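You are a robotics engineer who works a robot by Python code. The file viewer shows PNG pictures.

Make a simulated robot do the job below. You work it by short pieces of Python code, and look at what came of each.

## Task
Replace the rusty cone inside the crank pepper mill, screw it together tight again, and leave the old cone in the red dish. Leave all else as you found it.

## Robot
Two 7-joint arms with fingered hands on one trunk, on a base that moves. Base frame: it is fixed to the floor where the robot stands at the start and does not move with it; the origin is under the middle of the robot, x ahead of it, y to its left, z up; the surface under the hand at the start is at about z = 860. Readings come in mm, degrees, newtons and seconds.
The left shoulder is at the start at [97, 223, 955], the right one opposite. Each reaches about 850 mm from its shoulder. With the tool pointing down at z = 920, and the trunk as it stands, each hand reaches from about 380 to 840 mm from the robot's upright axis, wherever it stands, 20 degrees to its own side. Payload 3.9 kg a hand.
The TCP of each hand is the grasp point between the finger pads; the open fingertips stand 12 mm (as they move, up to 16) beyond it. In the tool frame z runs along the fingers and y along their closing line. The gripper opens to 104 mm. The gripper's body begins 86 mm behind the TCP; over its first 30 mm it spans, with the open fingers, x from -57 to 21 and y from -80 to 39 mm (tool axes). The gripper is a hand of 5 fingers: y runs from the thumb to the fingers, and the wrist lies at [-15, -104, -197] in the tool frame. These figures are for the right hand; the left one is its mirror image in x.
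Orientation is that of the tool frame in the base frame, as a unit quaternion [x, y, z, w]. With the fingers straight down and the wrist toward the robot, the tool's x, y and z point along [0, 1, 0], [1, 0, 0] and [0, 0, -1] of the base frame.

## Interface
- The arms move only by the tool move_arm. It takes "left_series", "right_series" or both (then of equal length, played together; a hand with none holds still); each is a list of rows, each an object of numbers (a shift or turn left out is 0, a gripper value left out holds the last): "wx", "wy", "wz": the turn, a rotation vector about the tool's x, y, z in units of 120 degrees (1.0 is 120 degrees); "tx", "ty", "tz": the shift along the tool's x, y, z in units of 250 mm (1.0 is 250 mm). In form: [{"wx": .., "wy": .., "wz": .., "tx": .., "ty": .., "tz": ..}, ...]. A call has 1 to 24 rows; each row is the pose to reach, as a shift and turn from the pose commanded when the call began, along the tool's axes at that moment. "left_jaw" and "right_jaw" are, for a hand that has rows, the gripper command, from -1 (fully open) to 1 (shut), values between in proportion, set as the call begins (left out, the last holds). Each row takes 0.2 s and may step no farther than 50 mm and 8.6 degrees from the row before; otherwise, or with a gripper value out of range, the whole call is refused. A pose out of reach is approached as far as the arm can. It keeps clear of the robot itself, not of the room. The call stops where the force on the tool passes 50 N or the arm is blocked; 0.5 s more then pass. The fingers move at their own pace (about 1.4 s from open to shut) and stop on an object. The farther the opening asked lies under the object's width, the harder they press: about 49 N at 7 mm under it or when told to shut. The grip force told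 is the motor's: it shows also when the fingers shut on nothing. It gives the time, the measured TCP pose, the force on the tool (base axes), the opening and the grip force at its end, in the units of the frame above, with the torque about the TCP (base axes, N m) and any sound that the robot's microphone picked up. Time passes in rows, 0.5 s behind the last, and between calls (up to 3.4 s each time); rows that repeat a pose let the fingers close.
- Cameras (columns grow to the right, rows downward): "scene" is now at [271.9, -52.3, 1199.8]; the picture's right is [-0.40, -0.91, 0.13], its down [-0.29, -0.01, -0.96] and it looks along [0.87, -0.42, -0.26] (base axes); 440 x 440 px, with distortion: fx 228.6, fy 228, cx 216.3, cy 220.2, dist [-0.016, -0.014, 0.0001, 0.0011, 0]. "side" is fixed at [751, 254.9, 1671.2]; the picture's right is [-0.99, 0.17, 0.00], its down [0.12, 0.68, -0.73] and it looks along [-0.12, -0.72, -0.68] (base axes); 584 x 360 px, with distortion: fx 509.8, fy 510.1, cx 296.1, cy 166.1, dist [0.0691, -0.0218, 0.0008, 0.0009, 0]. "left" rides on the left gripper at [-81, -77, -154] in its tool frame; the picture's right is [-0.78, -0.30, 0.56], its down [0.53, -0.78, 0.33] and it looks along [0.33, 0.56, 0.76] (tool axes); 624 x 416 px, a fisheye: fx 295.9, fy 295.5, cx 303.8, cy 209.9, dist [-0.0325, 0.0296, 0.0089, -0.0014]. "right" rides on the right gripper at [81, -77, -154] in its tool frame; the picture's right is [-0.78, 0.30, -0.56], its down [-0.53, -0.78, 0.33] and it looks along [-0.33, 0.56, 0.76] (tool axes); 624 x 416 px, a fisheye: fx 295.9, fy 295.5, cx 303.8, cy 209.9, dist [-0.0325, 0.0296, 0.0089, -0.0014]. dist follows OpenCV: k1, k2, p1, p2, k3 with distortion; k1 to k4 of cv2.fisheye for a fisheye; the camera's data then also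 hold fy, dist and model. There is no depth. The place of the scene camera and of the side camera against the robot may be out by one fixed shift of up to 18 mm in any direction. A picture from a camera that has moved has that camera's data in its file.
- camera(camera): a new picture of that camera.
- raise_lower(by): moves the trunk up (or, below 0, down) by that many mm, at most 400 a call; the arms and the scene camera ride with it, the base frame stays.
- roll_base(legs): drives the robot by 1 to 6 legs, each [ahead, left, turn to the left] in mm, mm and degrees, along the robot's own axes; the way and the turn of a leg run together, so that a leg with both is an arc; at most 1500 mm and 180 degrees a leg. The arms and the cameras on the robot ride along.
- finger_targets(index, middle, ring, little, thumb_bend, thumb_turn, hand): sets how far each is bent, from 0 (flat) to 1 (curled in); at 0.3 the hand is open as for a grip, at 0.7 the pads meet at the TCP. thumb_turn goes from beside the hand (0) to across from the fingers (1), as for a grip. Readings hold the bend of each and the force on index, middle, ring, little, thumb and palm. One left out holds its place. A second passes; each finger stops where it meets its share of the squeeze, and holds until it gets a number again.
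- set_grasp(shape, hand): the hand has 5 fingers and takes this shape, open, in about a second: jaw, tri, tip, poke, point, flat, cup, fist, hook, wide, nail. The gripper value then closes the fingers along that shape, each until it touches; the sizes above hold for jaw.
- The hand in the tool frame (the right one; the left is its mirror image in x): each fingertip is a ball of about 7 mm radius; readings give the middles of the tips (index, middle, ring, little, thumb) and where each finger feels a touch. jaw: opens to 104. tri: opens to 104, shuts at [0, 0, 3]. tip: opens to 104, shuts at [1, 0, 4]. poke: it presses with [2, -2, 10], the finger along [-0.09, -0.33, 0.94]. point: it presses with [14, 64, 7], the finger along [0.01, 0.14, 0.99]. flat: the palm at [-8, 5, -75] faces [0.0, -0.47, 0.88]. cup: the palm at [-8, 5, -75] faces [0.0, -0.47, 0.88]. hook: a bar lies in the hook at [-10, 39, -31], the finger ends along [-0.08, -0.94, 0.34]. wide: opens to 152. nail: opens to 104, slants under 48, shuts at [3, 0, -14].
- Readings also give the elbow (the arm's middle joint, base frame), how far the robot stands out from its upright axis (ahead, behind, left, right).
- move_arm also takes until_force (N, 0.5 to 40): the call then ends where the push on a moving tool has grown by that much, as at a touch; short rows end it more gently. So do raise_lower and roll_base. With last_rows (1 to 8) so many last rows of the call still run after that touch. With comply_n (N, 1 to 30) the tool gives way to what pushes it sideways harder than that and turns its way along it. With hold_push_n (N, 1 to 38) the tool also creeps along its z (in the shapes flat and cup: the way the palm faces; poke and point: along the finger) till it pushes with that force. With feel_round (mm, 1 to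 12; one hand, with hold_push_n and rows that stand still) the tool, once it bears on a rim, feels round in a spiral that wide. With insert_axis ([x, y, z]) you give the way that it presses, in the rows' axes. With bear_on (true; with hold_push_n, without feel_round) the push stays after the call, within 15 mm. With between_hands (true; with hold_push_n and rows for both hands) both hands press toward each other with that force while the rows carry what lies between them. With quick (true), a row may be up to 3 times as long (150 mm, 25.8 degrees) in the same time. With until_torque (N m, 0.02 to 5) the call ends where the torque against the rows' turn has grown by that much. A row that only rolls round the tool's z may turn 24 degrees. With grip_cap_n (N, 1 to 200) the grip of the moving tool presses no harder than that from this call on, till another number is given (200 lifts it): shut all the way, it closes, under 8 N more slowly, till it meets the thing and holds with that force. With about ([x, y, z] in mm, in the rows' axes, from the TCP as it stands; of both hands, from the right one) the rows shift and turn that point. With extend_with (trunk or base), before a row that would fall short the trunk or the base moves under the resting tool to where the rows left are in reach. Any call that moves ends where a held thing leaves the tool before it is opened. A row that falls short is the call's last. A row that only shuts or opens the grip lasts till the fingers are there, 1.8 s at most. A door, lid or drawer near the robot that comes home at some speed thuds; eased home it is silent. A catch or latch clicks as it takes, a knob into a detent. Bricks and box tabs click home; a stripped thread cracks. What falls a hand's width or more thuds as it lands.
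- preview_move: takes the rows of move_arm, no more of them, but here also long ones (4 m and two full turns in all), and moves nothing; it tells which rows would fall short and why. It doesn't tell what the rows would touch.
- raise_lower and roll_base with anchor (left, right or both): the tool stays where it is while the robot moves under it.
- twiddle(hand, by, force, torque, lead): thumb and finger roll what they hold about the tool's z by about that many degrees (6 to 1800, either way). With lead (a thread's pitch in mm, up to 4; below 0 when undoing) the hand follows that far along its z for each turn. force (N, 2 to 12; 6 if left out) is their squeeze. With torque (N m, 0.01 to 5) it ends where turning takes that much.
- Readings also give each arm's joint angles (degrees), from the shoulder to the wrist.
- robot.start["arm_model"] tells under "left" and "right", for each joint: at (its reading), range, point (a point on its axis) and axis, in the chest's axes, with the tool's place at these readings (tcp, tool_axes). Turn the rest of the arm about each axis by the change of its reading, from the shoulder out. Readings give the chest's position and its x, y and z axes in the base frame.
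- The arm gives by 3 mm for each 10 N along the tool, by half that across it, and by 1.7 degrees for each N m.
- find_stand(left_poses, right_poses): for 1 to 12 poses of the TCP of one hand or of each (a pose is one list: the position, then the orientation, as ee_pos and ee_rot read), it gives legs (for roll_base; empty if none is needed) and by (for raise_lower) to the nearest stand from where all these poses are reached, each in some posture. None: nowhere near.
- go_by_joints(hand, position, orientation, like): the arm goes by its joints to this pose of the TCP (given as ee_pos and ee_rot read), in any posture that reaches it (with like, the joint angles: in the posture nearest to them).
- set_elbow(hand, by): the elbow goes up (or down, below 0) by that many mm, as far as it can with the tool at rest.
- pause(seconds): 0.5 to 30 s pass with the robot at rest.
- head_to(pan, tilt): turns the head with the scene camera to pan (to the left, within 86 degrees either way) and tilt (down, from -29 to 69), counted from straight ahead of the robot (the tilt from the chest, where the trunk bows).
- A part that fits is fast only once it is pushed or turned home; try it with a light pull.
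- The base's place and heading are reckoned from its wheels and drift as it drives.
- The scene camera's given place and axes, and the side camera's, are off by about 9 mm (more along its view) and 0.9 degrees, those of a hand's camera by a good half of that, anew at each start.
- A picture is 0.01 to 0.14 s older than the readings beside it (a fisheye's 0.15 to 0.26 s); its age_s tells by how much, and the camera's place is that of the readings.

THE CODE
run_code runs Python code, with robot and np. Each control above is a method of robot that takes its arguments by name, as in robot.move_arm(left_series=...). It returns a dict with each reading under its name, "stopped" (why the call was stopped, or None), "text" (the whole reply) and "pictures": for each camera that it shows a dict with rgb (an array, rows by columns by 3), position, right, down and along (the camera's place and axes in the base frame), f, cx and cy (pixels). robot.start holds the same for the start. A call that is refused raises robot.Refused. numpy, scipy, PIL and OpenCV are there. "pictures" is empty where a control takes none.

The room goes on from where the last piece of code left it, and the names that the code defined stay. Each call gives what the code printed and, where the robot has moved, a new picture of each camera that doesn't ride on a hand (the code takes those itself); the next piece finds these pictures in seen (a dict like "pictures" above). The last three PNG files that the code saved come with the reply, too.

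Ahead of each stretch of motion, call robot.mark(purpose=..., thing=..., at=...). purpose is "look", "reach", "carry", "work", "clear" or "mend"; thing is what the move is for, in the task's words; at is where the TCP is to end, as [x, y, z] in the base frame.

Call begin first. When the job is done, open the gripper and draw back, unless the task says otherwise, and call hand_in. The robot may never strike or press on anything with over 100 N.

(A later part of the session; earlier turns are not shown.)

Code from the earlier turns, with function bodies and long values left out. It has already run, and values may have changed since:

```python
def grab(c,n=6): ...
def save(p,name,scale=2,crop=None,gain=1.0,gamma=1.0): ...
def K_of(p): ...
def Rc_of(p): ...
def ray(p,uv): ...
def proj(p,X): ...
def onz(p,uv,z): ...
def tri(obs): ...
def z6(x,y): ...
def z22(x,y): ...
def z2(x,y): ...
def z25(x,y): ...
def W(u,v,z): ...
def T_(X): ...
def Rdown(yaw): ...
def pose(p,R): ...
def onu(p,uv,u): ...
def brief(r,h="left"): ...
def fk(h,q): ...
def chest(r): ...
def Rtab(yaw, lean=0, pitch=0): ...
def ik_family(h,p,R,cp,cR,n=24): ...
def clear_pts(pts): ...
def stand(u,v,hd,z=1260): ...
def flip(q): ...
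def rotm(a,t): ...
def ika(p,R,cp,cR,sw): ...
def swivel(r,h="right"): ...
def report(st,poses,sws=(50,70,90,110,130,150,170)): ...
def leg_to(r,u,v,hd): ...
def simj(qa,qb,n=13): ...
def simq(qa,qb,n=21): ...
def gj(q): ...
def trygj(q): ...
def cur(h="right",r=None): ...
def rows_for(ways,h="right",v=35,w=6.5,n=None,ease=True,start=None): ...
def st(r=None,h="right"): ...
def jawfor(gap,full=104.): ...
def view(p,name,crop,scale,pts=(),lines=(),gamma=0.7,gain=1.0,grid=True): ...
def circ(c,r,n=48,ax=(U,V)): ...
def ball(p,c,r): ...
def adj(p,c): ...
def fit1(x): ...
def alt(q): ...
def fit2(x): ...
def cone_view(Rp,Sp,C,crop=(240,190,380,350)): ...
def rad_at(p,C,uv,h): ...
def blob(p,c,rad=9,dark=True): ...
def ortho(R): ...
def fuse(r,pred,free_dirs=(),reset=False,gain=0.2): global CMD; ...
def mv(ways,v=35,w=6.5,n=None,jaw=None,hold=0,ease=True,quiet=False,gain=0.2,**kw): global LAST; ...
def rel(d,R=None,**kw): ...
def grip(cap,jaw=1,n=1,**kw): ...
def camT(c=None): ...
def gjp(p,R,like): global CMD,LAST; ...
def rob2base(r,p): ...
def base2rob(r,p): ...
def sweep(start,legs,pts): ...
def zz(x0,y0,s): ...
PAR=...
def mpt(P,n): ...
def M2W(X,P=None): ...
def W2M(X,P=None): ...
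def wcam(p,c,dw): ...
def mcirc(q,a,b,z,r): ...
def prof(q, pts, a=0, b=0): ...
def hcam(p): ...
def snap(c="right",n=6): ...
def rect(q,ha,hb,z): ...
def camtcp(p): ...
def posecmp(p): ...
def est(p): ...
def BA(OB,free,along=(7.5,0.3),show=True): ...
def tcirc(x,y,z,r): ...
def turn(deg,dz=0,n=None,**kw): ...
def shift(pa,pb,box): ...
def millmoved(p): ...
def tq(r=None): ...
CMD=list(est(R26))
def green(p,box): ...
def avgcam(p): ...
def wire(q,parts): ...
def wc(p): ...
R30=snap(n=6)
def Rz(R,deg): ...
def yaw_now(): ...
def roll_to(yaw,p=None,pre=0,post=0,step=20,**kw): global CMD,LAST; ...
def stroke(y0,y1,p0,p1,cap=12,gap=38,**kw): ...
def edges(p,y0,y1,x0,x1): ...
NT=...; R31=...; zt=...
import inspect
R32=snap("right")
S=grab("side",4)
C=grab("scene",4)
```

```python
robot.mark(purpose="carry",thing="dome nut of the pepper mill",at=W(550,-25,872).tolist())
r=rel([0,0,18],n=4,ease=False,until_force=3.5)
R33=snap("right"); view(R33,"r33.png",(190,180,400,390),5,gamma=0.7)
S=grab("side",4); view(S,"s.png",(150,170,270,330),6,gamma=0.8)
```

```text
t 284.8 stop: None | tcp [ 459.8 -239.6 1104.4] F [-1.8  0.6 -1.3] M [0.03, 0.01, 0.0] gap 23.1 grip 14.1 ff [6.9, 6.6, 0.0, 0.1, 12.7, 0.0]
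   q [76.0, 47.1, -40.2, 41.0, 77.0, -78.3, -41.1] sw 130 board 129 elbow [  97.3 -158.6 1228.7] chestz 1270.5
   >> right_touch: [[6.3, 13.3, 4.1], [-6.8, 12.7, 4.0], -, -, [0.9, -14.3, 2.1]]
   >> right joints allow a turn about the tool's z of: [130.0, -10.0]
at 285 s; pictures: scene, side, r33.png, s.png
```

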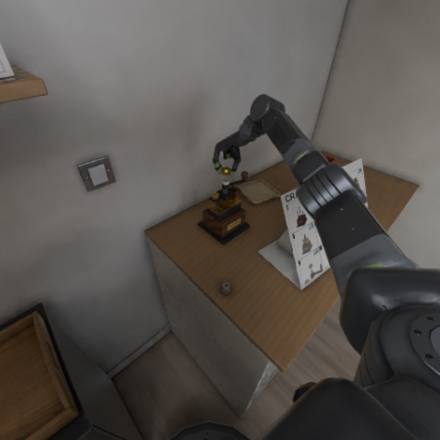

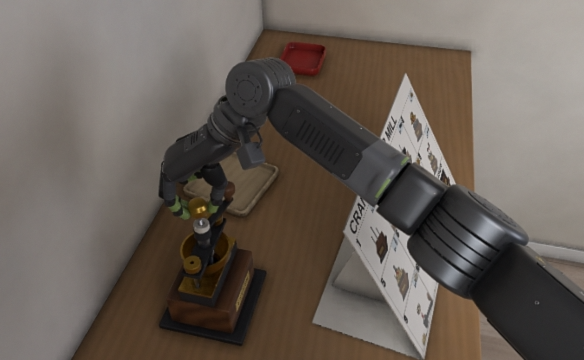

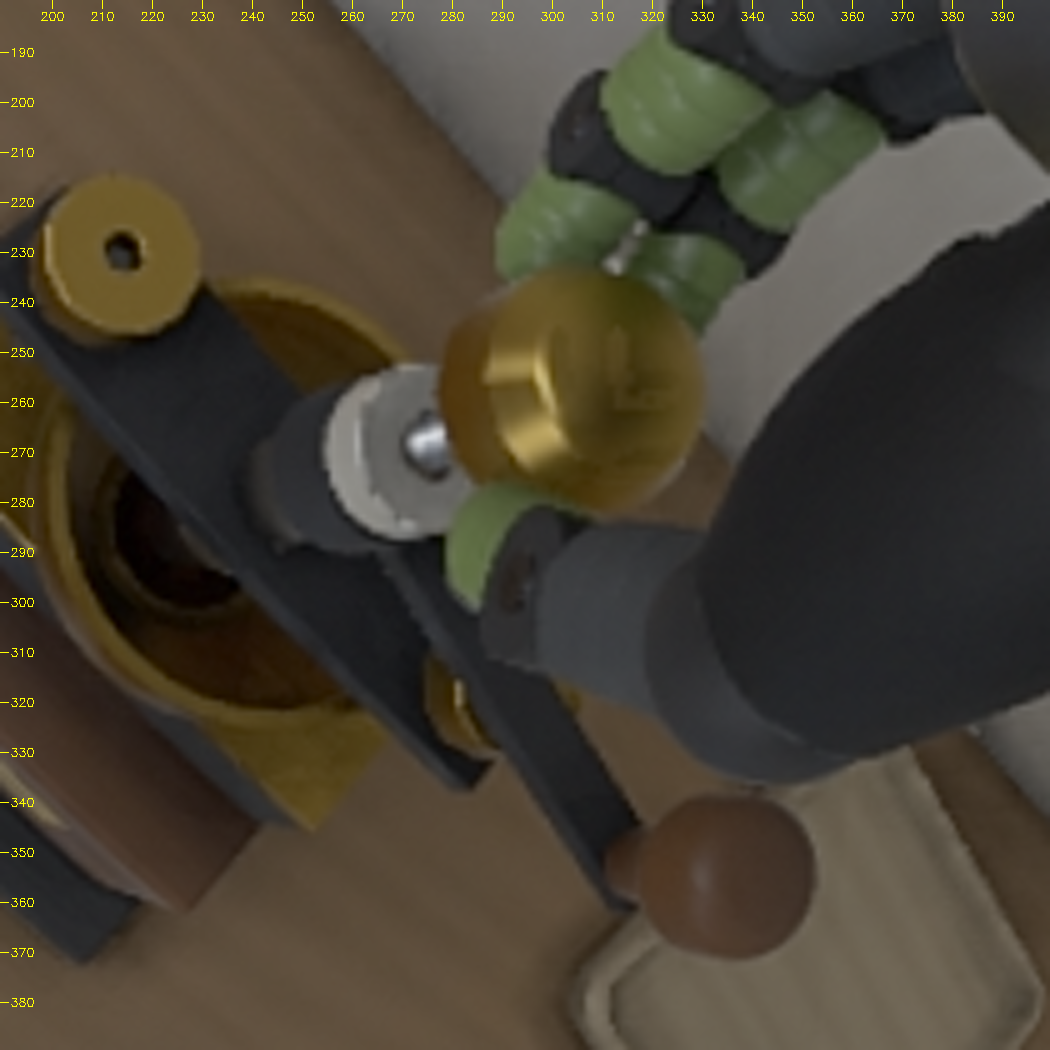

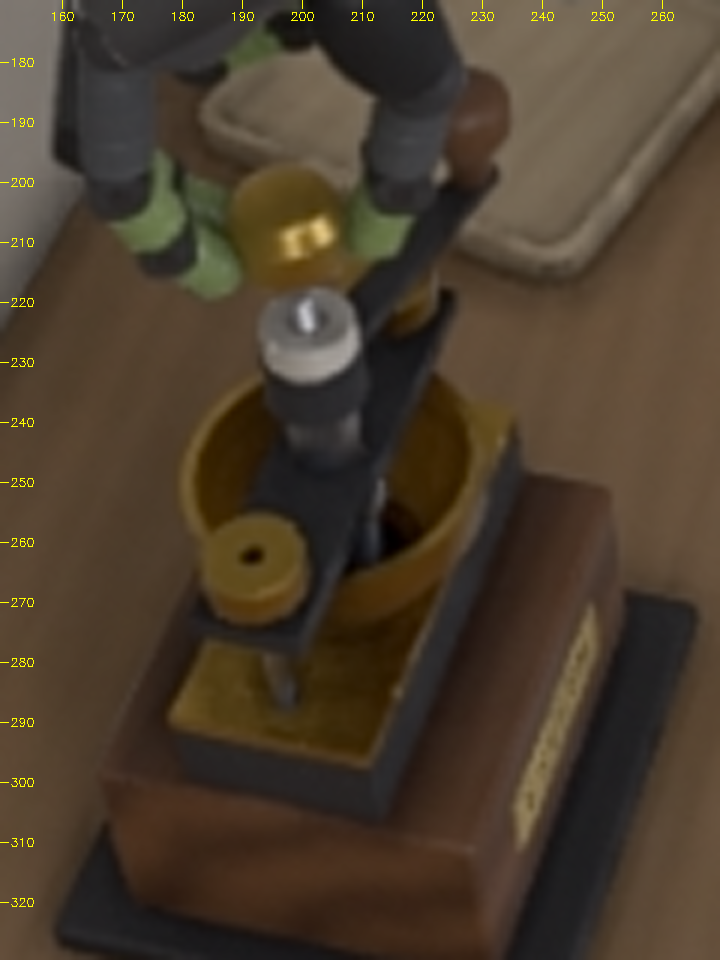

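```python
q=wc(R33)
L=wire(q,["washer","hub","nuts","bridge"])+[mcirc(q,0,0,z,4) for z in (1069.5,1075)]
view(R33,"a.png",(190,200,350,340),7,lines=L+[tcirc(0,0,z,14.3) for z in (-2.3,9.3)],gamma=0.7)
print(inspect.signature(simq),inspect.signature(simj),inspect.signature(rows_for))
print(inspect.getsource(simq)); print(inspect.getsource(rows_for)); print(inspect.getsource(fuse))
ways=[(W(490,-130,1100),Rtab(12)),(W(545,-35,980),Rtab(2)),(W(550,-25,885),Rtab(0))]
pv=robot.preview_move(right_series=rows_for(ways,"right",35,6.5,None,True,start=tuple(CMD))); print(pv["text"] if isinstance(pv,dict) else pv)
```

```text
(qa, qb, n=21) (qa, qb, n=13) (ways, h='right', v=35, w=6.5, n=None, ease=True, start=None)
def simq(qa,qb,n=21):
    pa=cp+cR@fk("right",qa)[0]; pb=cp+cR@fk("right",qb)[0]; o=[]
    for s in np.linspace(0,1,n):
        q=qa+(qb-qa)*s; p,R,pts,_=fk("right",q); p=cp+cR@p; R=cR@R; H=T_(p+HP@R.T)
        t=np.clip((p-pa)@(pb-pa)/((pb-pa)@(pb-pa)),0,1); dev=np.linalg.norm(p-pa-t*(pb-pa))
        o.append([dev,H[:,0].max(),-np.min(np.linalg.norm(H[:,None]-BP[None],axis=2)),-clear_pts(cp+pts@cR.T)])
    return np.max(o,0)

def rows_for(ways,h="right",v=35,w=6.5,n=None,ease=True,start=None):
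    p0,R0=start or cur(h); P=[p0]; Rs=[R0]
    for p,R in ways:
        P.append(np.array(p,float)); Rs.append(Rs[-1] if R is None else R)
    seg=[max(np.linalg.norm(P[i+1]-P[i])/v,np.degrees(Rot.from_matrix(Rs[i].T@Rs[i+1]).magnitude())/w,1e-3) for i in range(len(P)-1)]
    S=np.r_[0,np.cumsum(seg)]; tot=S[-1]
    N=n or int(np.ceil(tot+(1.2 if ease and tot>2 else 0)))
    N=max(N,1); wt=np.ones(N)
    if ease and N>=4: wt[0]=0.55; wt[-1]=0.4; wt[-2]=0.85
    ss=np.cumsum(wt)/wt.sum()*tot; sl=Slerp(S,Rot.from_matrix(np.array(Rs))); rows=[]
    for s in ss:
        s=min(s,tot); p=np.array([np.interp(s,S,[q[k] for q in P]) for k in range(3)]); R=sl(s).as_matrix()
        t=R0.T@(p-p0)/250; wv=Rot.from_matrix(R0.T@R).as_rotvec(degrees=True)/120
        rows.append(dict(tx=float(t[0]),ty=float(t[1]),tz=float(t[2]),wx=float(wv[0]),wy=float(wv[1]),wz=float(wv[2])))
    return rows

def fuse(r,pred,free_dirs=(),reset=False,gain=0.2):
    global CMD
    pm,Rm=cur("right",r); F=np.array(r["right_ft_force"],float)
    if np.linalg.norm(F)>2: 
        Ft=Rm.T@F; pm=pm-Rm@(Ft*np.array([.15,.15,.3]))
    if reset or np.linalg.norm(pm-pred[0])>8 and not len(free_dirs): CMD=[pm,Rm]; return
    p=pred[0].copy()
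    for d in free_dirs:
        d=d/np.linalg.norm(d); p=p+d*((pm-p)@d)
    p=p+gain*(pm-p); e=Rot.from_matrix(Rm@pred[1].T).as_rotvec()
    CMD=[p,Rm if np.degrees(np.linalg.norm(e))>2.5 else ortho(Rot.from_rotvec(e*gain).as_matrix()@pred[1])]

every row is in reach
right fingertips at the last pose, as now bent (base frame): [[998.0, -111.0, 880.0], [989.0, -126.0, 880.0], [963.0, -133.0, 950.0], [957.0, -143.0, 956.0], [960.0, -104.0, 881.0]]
at 285 s; pictures: scene, side, a.png
```

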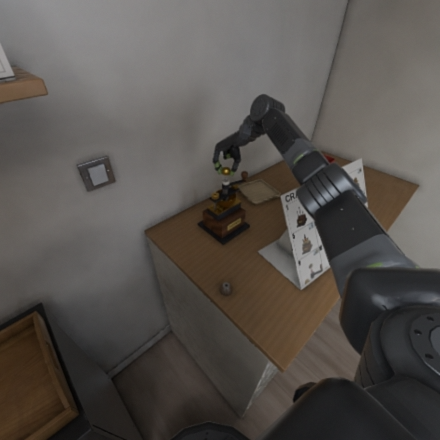

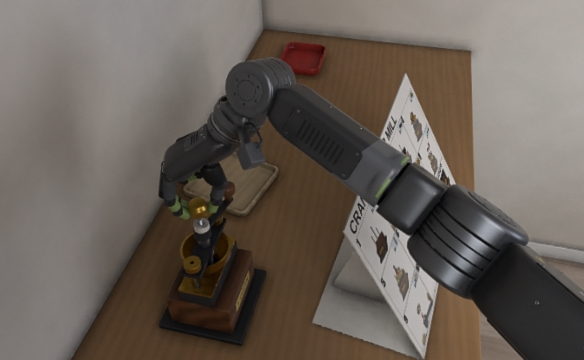

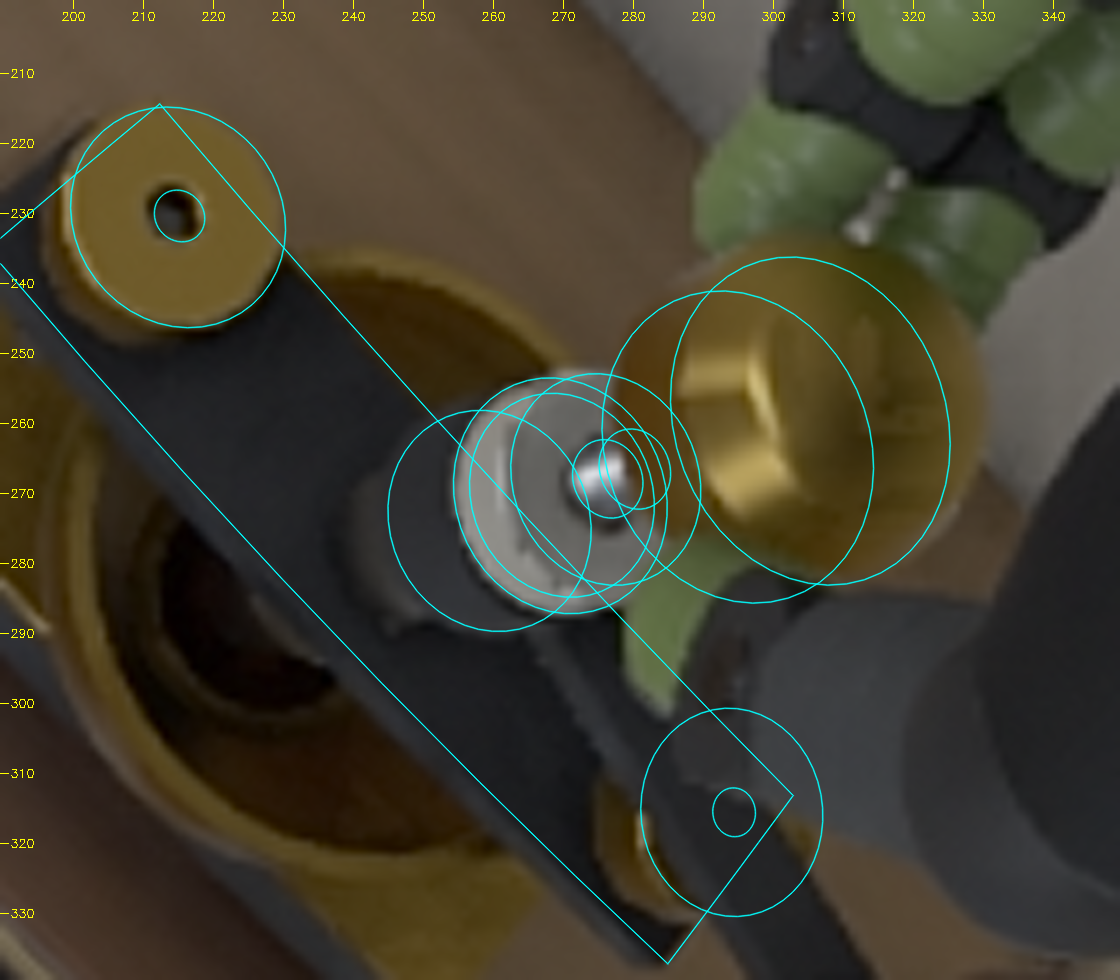

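```python
r=mv([(W(490,-130,1100),Rtab(12)),(W(545,-38,980),Rtab(2)),(W(550,-27,882),Rtab(0))],v=42,gain=0)
assert r["stopped"] is None
R34=snap("right"); q=wc(R34)
edge=proj(q,np.array([W(u,10,859.5) for u in np.linspace(400,640,20)]))
view(R34,"a.png",(100,60,500,400),3,lines=[edge]+[tcirc(0,0,z,14.3) for z in (-2.3,9.3)],gamma=0.7)
```

```text
t 287.7 stop: None | tcp [548.2 -25.5 878.8] F [ 0.9 -0.3 -0.6] M [-0.01, -0.02, -0.01] gap 23.3 grip 14.3 ff [6.3, 6.4, 0.0, 0.0, 12.4, 0.0]
   q [57.4, 26.2, -53.4, 47.9, 49.1, -47.9, 10.0] sw 120 board 162 elbow [ 141.9  -61.2 1120.6] chestz 1269.8
   >> right_touch: [[7.1, 13.9, 4.4], [-7.0, 12.7, 3.3], -, -, [1.2, -13.9, 3.2]]
   >> right joints allow a turn about the tool's z of: [70.0, -30.0]
at 288 s; pictures: scene, side, a.png
```

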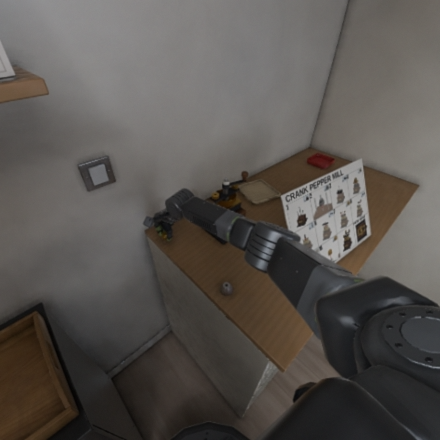

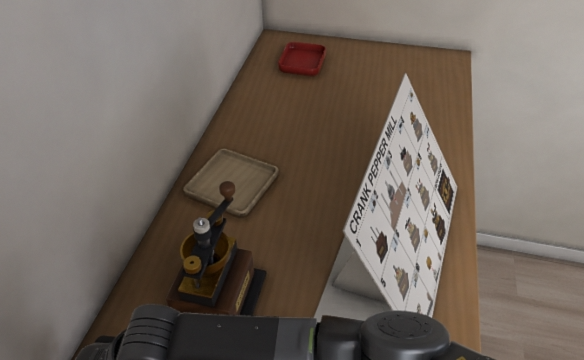

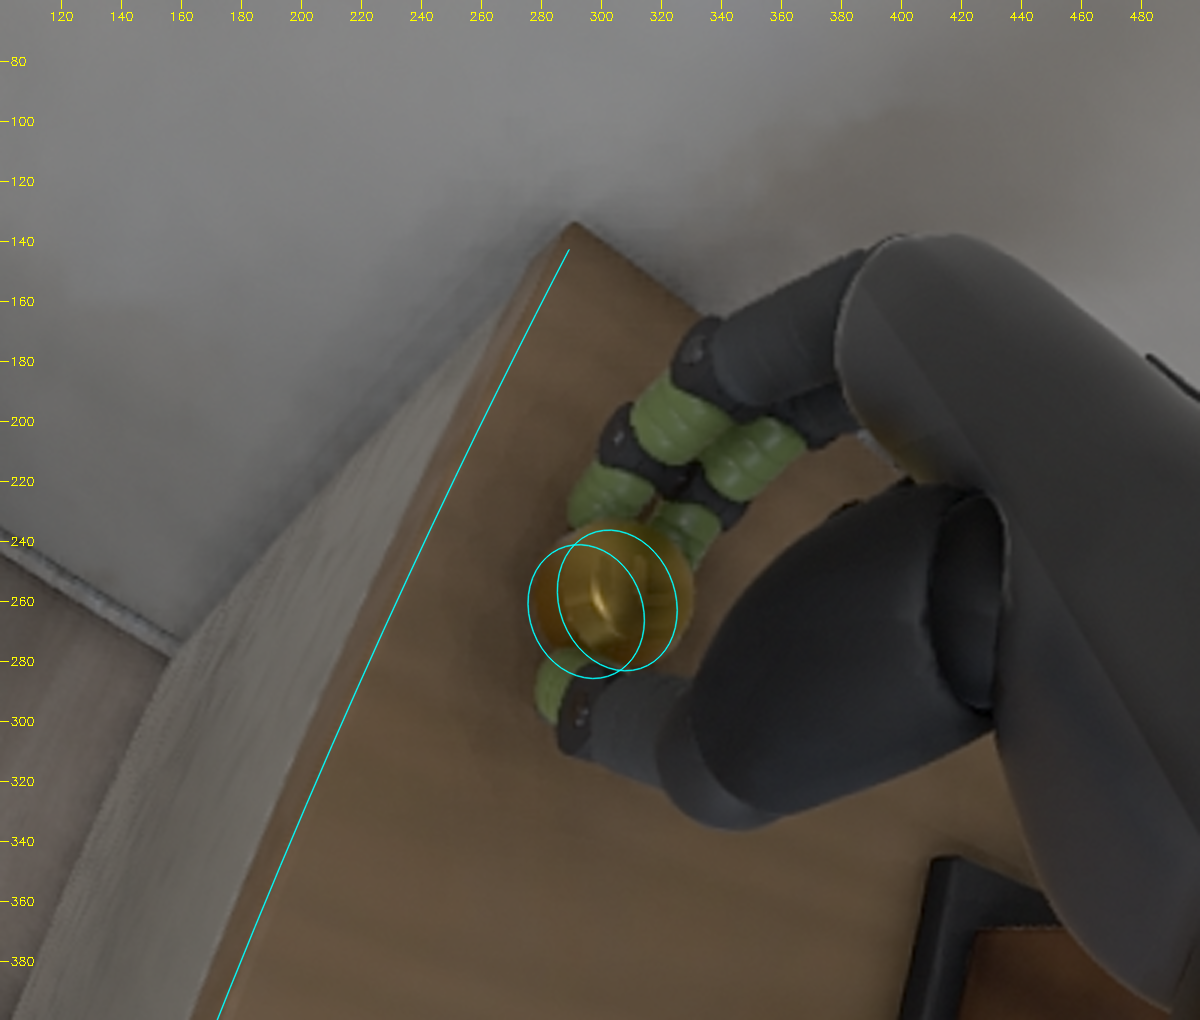

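```python
r=rel([0,0,-13],n=4,ease=False,until_force=2)
print(T_(CMD[0]))
R35=snap("right")
robot.mark(purpose="clear",thing="dome nut of the pepper mill",at=W(550,-27,930).tolist())
r=grip(None,jaw=jawfor(44),n=1)
R36=snap("right")
SET={"dome":dict(cmd=(CMD[0].copy(),CMD[1].copy()),held=R35,free=R36)}
view(R36,"a.png",(220,170,400,350),5,lines=[tcirc(0,0,z,14.3) for z in (1.2,12.8)],gamma=0.7)
```

```text
t 289.2 stop: stopped in row 4 (right hand): the force on the tool changed by as much as was asked; the commanded pose now lies on the row's line, as far along as the tool got | tcp [548.8 -27.1 871.9] F [ 0.  -0.1 -1.7] M [0.02, -0.02, -0.02] gap 22.6 grip 13.9 ff [7.2, 6.8, 0.1, 0.0, 12.9, 0.0]
   q [57.0, 25.6, -53.2, 46.3, 49.3, -46.7, 9.1] sw 120 board 163 elbow [ 146.7  -60.2 1118.7] chestz 1269.8
   >> right_touch: [[5.8, 13.5, 3.4], [-8.6, 13.0, 3.2], -, -, [0.4, -13.9, 3.6]]
   >> right joints allow a turn about the tool's z of: [60.0, -20.0]
   >> stopped in row 4 (right hand): the force on the tool changed by as much as was asked; the commanded pose now lies on the row's line, as far along as the tool got
[550.  -27.  871.9]
t 291.5 stop: None | tcp [548.  -28.4 871.6] F [0.8 0.4 0.9] M [0.01, 0.01, 0.01] gap 45.1 grip 0.0 ff [0.2, 0.2, 0.0, 0.1, 0.5, 0.0]
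   q [57.2, 25.4, -53.1, 45.7, 49.5, -46.5, 8.6] sw 120 board 164 elbow [ 145.4  -59.1 1116.7] chestz 1269.8
   >> right_touch: [-, -, -, -, [3.9, -34.6, 12.8]]
   >> right joints allow a turn about the tool's z of: [60.0, -20.0]
   tips [9.1, 28.7, 3.3] [0.0, -30.1, 2.4]
at 292 s; pictures: scene, side, a.png
```

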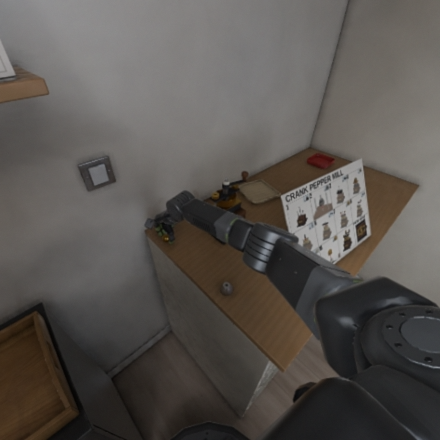

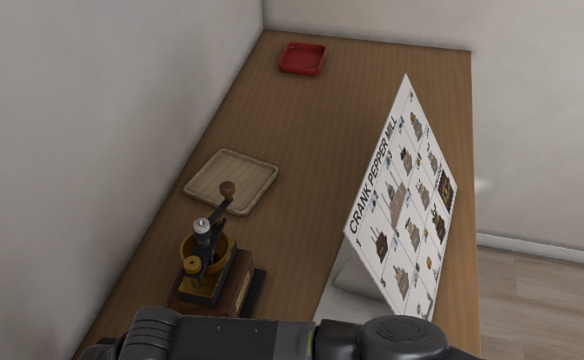

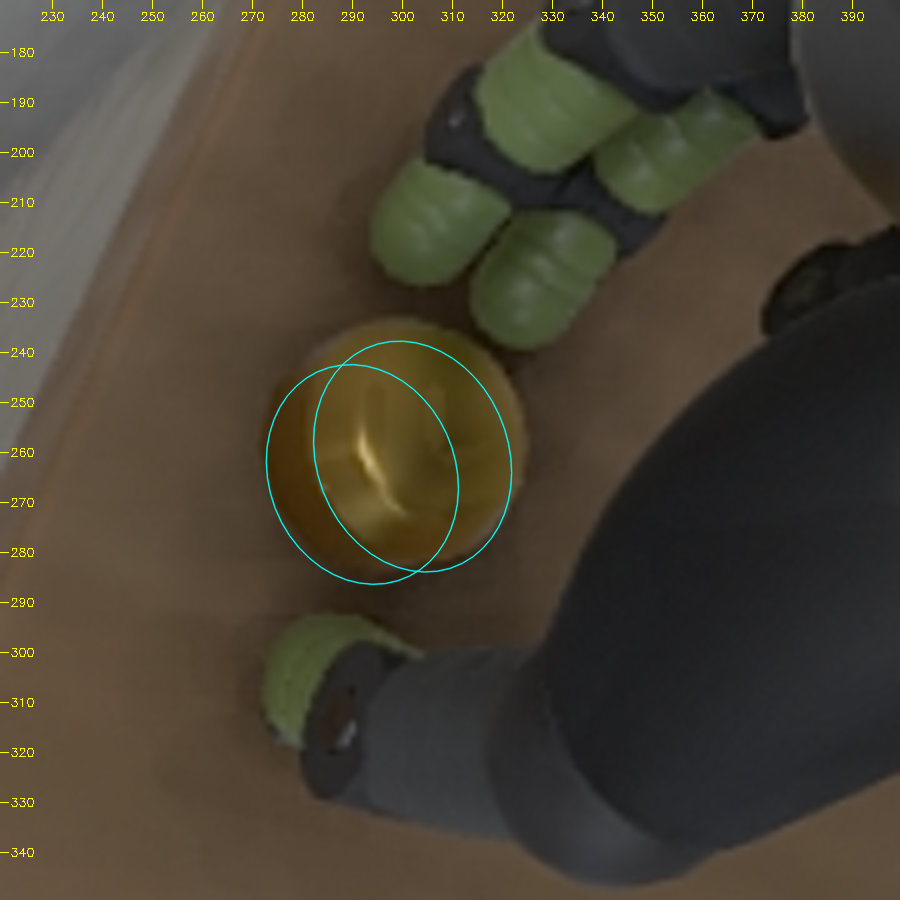

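```python
q=wc(R33)
k=W2M(onz(q,(335.3,354.5),1072)); print("knob",k,np.degrees(np.arctan2(k[0],-k[1])))
for uv in [(266,291),(310,360),(317,345),(284,297)]: print(uv,W2M(onz(q,uv,1049)))
ya=np.degrees(np.arctan2(k[0],-k[1]))+PAR["th"]; print(ya)
```

```text
knob [ -16.6  -78.1 1072. ] -11.989766454024682
(266, 291) [  -9.  -11. 1049.]
(310, 360) [ -25.1  -76.2 1049. ]
(317, 345) [ -11.2  -73.6 1049. ]
(284, 297) [  -1.6  -25.1 1049. ]
-11.30445579771176
at 292 s; pictures: none, as the robot has not moved
```

```python
robot.mark(purpose="reach",thing="crank and washer of the pepper mill",at=M2W([0,0,1059]).tolist())
r=mv([(W(549,-27,925),None),(W(520,-80,1050),Rtab(-5)),(W(475,-190,1105),Rtab(-10)),(M2W([0,0,1100]),Rtab(-11.5)),(M2W([0,0,1078]),Rtab(-11.5))],v=42,gain=0,hold=1)
R37=snap("right"); q=wc(R37)
print(W2M(est(R37)[0]))
view(R37,"a.png",(200,170,400,370),5,lines=wire(q,["washer","hub","nuts"])+[mcirc(q,0,0,1075,4)],gamma=0.7)
```

```text
t 294.8 stop: None | tcp [ 460.1 -237.4 1079.9] F [ 0.9  0.4 -0.8] M [0.04, 0.0, 0.01] gap 44.6 grip 0.1 ff [0.0, 0.1, 0.1, 0.0, 0.0, 0.1]
   q [65.3, 52.4, -41.2, 62.6, 59.4, -70.4, 4.6] sw 122 board 109 elbow [  67.  -176.3 1198.2] chestz 1271.9
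   >> right joints allow a turn about the tool's z of: [100.0, -40.0]
[  -1.8    1.3 1079.8]
at 295 s; pictures: scene, side, a.png
```

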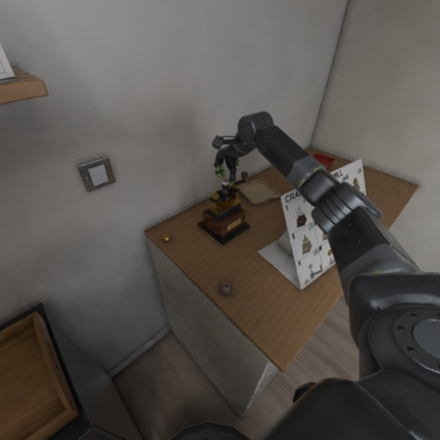

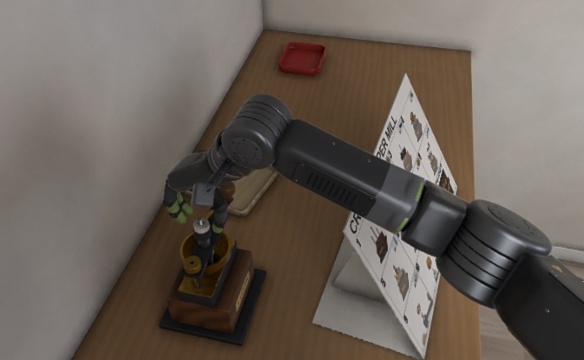

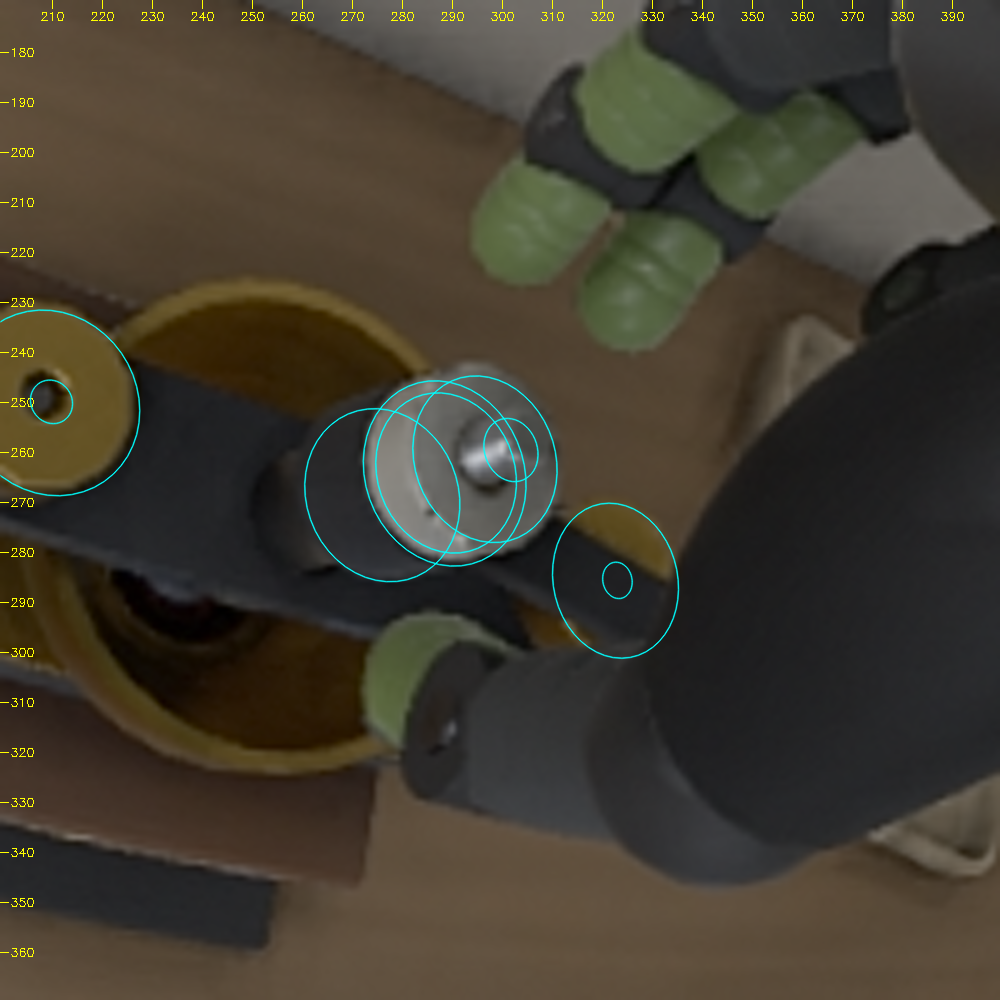

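```python
r=mv([(M2W([1.2,-0.6,1057.5]),None)],n=3,hold=1,gain=0,ease=False)
print(W2M(cur()[0]))
r=grip(24,n=1)
R38=snap("right"); q=wc(R38)
print(W2M(est(R38)[0]))
view(R38,"a.png",(200,170,400,370),5,lines=wire(q,["washer","hub","nuts"])+[mcirc(q,0,0,1075,4)],gamma=0.7)
```

```text
t 295.8 stop: None | tcp [ 461.8 -238.2 1057.8] F [ 0.1  0.4 -0.3] M [0.03, 0.03, 0.01] gap 44.6 grip 0.1 ff [0.1, 0.0, 0.0, 0.0, 0.0, 0.0]
   q [64.5, 52.7, -43.9, 61.7, 60.7, -67.0, 4.9] sw 119 board 94 elbow [  62.1 -179.  1195.1] chestz 1268.7
   >> right joints allow a turn about the tool's z of: [90.0, -40.0]
[   0.1   -0.1 1057.8]
t 297.7 stop: None | tcp [ 462.  -237.9 1057.7] F [-0.3  0.5  0.3] M [-0.01, -0.05, -0.01] gap 17.4 grip 16.5 ff [7.7, 8.1, 0.0, 0.0, 15.1, 0.0]
   q [64.5, 52.7, -43.9, 61.7, 60.7, -67.0, 4.9] sw 119 board 94 elbow [  62.1 -179.  1195.1] chestz 1268.7
   >> right_touch: [[6.1, 9.8, 4.5], [-7.0, 11.4, 3.5], -, -, [-0.2, -12.8, 1.5]]
   >> right joints allow a turn about the tool's z of: [90.0, -40.0]
   tips [8.1, 14.2, 4.4] [-0.9, -18.4, 2.0]
[   0.2    0.3 1057.9]
at 298 s; pictures: scene, side, a.png
```

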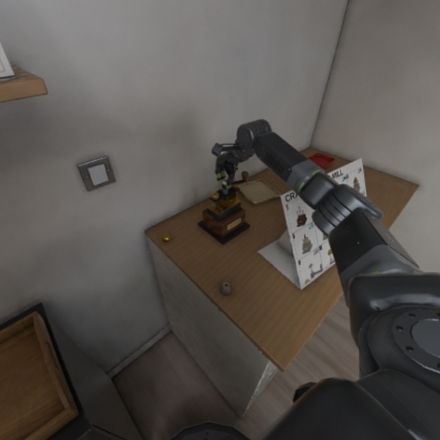

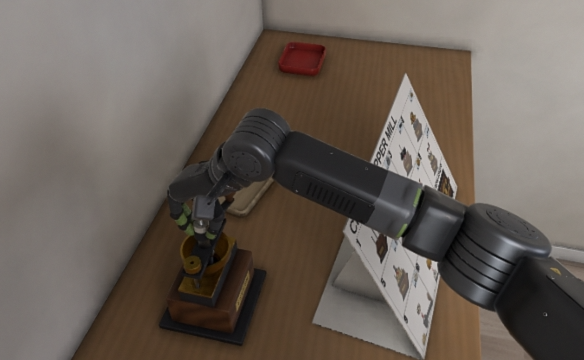

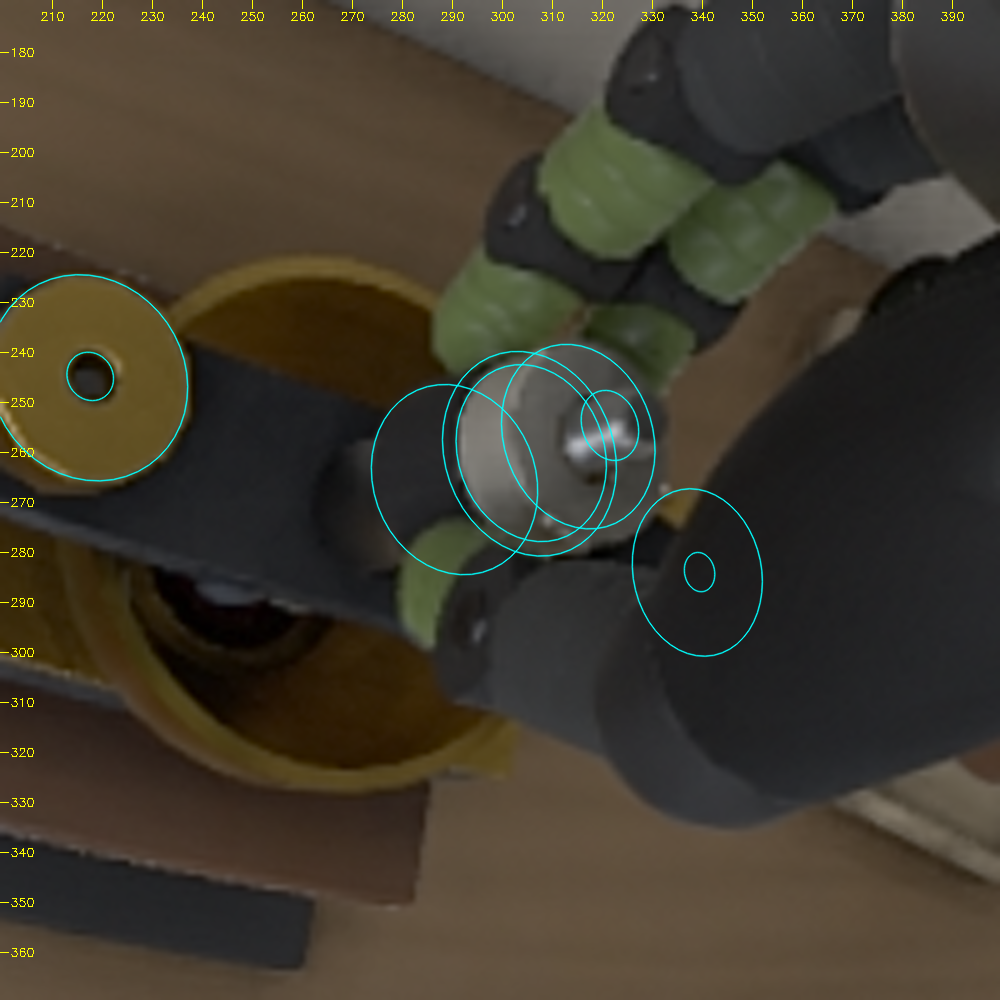

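```python
robot.mark(purpose="carry",thing="crank and washer of the pepper mill",at=W(546,-70,876).tolist())
CRANK_HOME=(CMD[0].copy(),CMD[1].copy())
r=rel([0,0,16],n=4,ease=False,until_force=5)
R39=snap("right"); q=wc(R39)
print(W2M(est(R39)[0]))
view(R39,"a.png",(200,170,400,370),5,lines=wire(q,["nuts"])+[mcirc(q,0,0,1042.7,8.2)],gamma=0.6)
C=grab("scene",4); view(C,"c.png",(195,150,275,230),10,gamma=0.7)
```

```text
t 299.4 stop: stopped in row 4 (right hand): the force on the tool changed by as much as was asked; the commanded pose now lies on the row's line, as far along as the tool got | tcp [ 461.7 -239.2 1071.7] F [-0.7  3.3  1. ] M [0.01, -0.02, -0.03] gap 14.7 grip 24.2 ff [10.9, 12.7, 0.1, 0.0, 22.0, 0.0]
   q [65.9, 52.7, -43.5, 61.4, 60.7, -68.5, 4.4] sw 120 board 105 elbow [  68.1 -180.5 1198.3] chestz 1269.8
   >> right_touch: [[6.8, 10.2, 3.7], [-5.0, 11.2, 5.2], -, -, [0.2, -12.9, 2.9]]
   >> right joints allow a turn about the tool's z of: [90.0, -40.0]
   >> stopped in row 4 (right hand): the force on the tool changed by as much as was asked; the commanded pose now lies on the row's line, as far along as the tool got
[   0.2   -0.4 1072.2]
at 299 s; pictures: scene, side, a.png, c.png
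```

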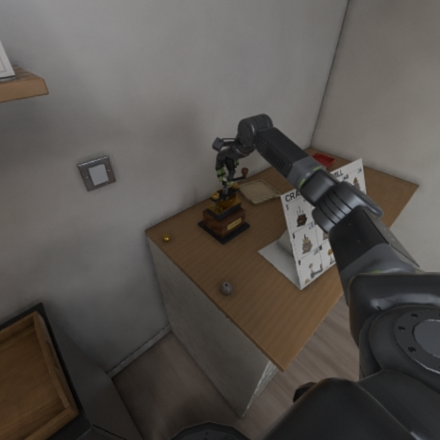

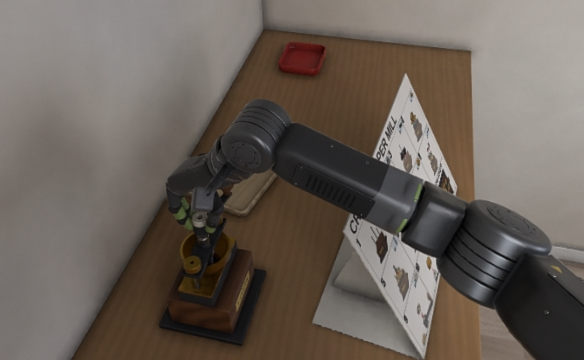

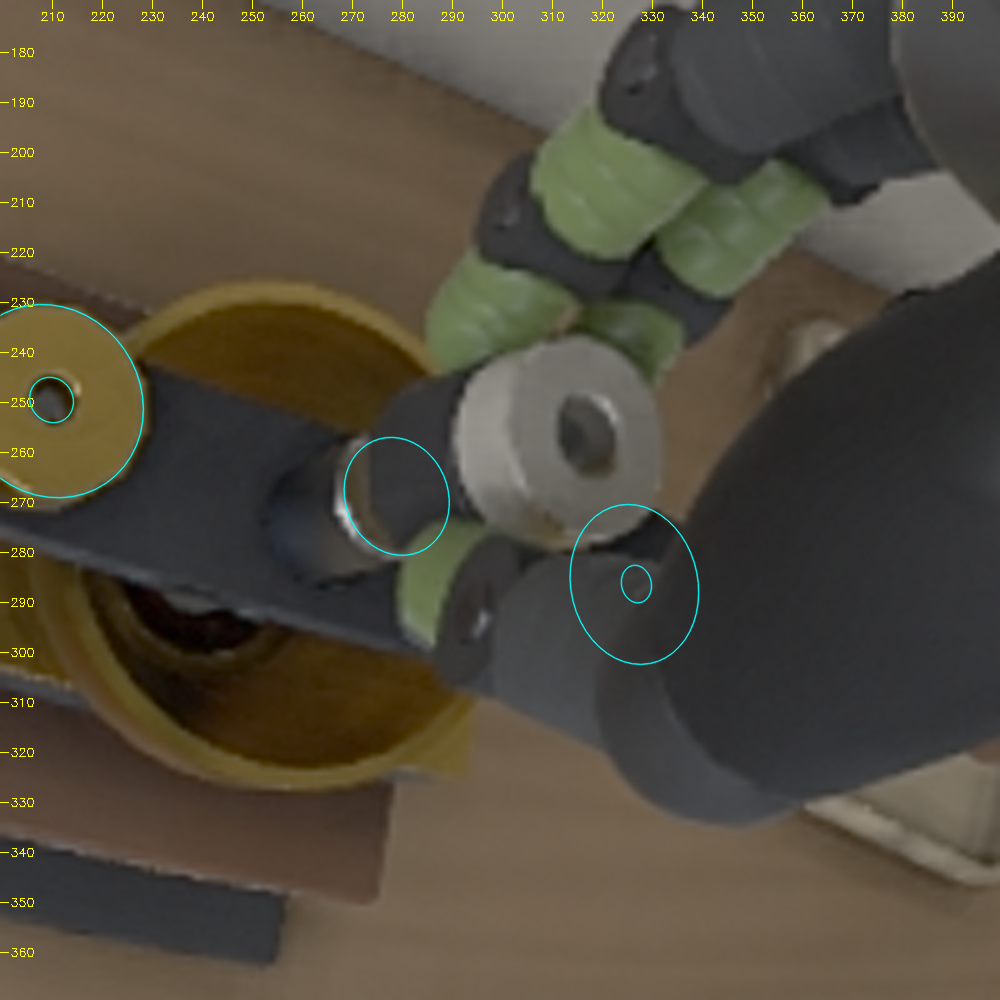

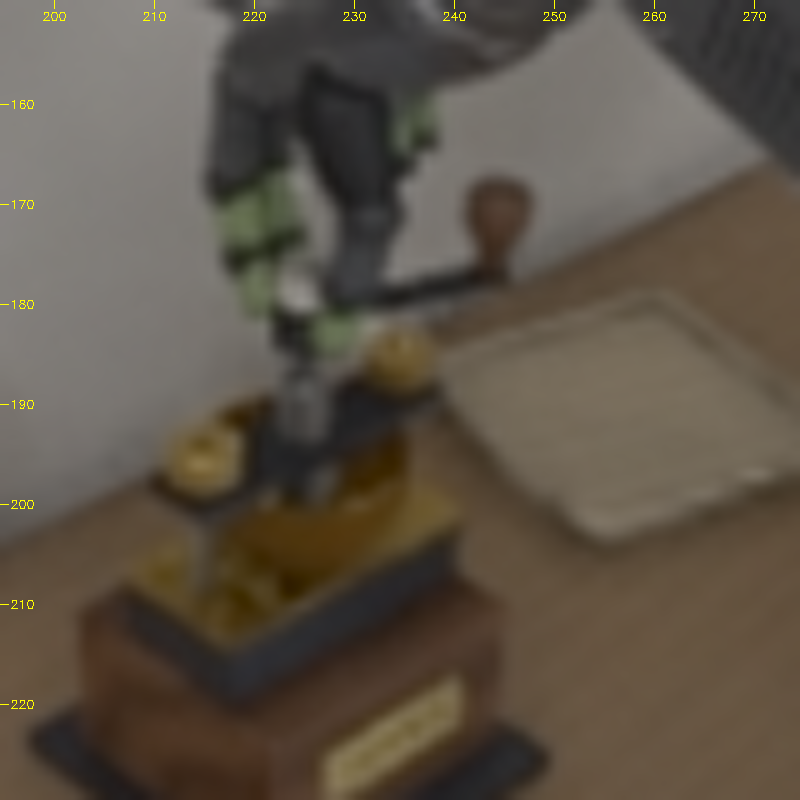

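```python
r=mv([(M2W([1.2,0.3,1078]),None),(M2W([1.2,0.3,1100]),None)],n=7,ease=False,gain=0,until_force=8)
R40=snap("right"); q=wc(R40)
print(W2M(est(R40)[0]))
view(R40,"a.png",(200,170,400,370),5,lines=wire(q,["nuts"])+[mcirc(q,0,0,1042.7,9),mcirc(q,0,0,1075,4)],gamma=0.6)
C=grab("scene",4); view(C,"c.png",(195,140,275,220),10,gamma=0.7)
S=grab("side",4); view(S,"s.png",(150,170,270,290),7,gamma=0.7)
```

```text
t 301.3 stop: None | tcp [ 462.9 -238.8 1098.8] F [ 0.7 -0.4 -1.2] M [0.03, -0.04, -0.03] gap 15.3 grip 17.3 ff [9.9, 9.7, 0.0, 0.1, 16.3, 0.0]
   q [69.3, 52.3, -43.2, 61.4, 60.4, -72.2, 4.3] sw 122 board 122 elbow [  68.1 -177.5 1209. ] chestz 1268.9
   >> right_touch: [[6.6, 9.7, 3.6], [-5.8, 10.6, 4.3], -, -, [0.2, -13.2, 3.0]]
   >> right joints allow a turn about the tool's z of: [100.0, -40.0]
[   0.8   -0.4 1099.8]
at 301 s; pictures: scene, side, a.png, c.png, s.png
```

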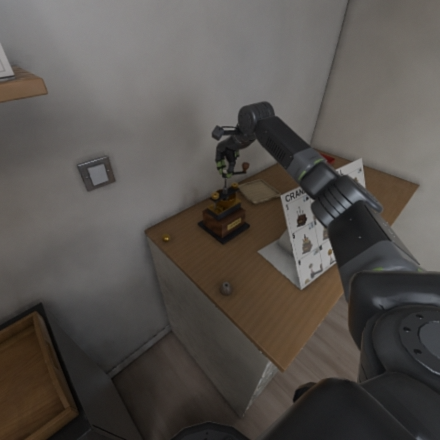

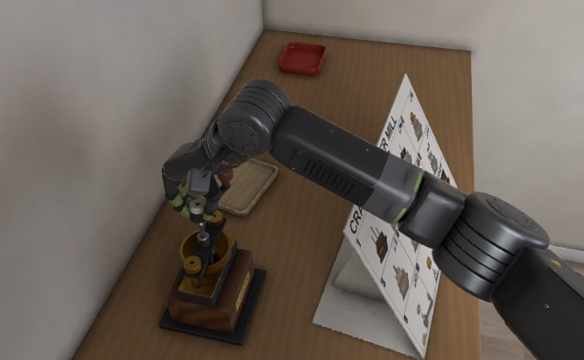

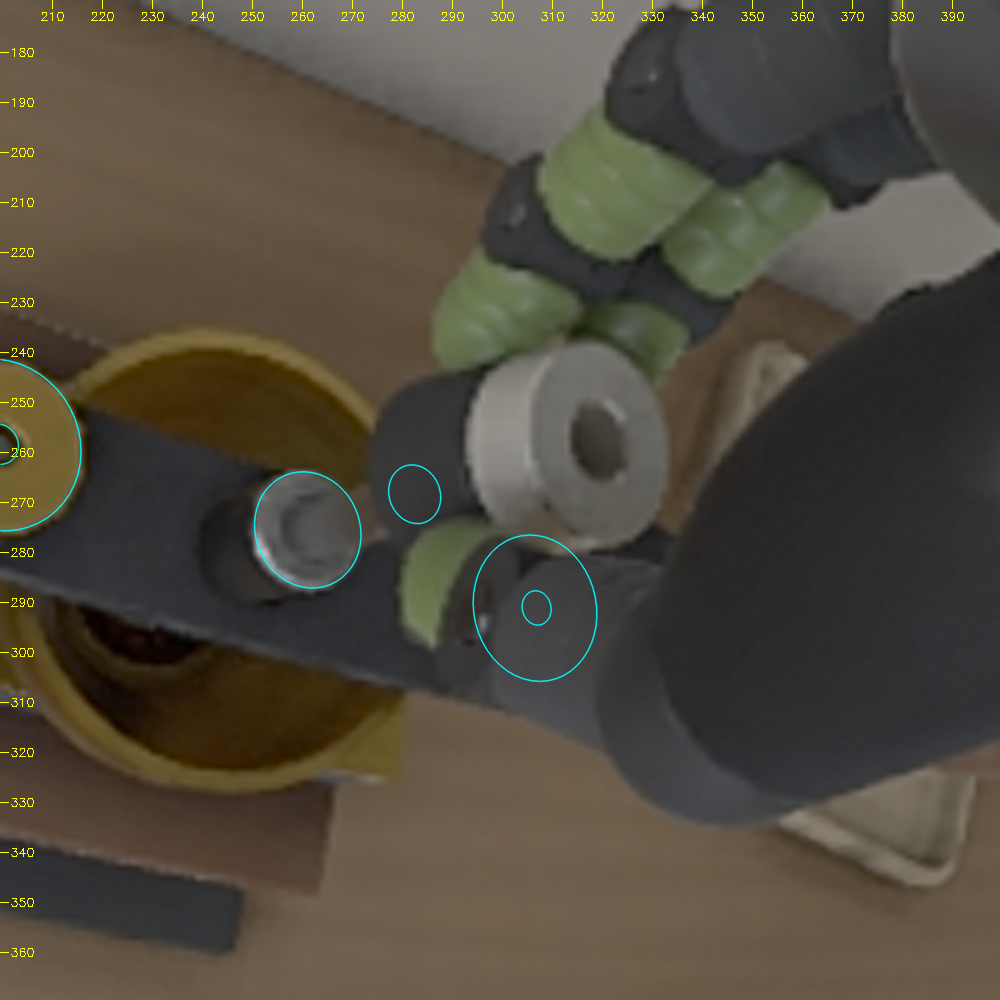

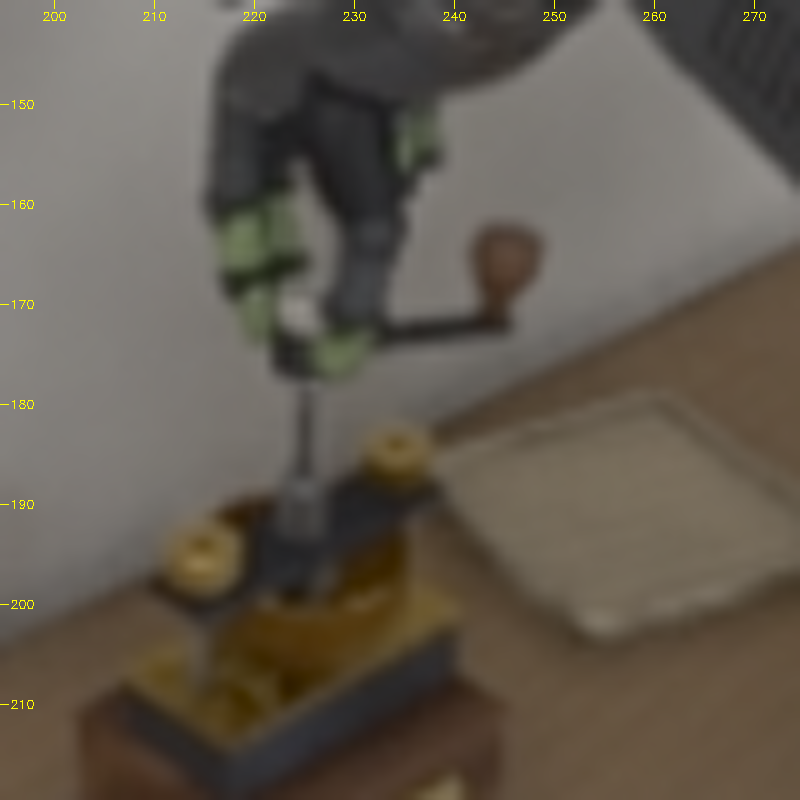

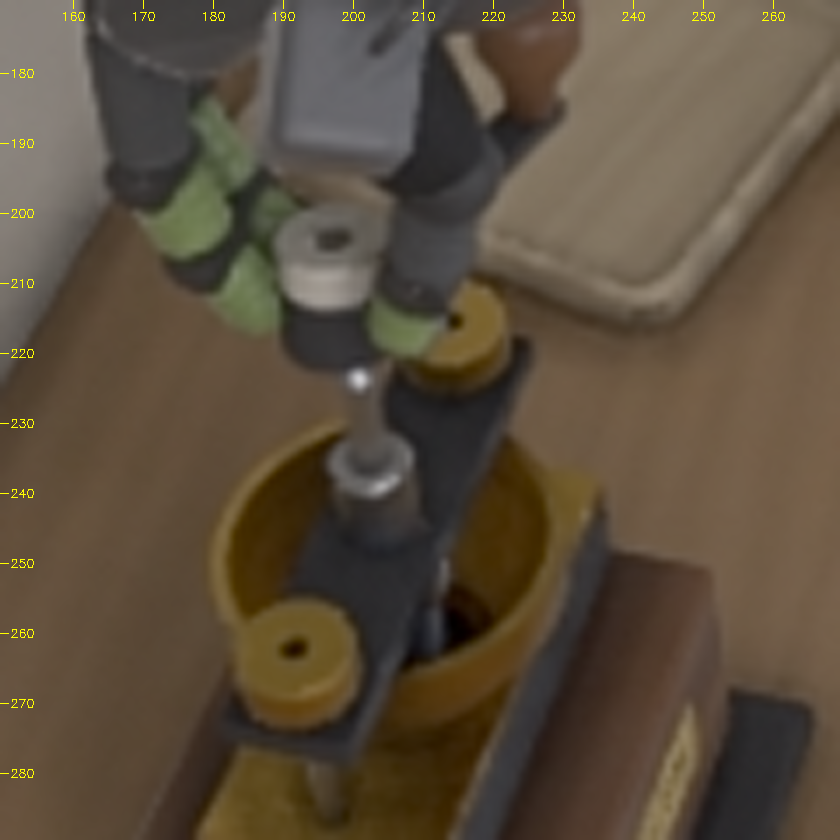

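```python
r=mv([(W(468,-232,1113),None),(W(510,-130,1108),Rtab(-6)),(W(544,-72,1040),Rtab(-1)),(W(547,-68,950),Rtab(0)),(W(547,-68,890),Rtab(0))],v=30,gain=0)
R41=snap("right"); q=wc(R41)
view(R41,"a.png",(200,170,440,370),5,gamma=0.6)
```

```text
t 305.1 stop: None | tcp [549.7 -69.4 891.5] F [-0.1  0.2 -0.3] M [0.03, -0.01, 0.01] gap 14.6 grip 24.0 ff [12.1, 13.0, 0.0, 0.1, 21.3, 0.0]
   q [58.5, 27.3, -48.7, 43.0, 52.3, -48.3, 1.1] sw 123 board 147 elbow [ 145.   -72.5 1126.1] chestz 1270.7
   >> right_touch: [[6.8, 9.5, 4.1], [-5.6, 11.9, 4.6], -, -, [1.3, -12.6, 2.9]]
   >> right joints allow a turn about the tool's z of: [70.0, -20.0]
at 305 s; pictures: scene, side, a.png
```

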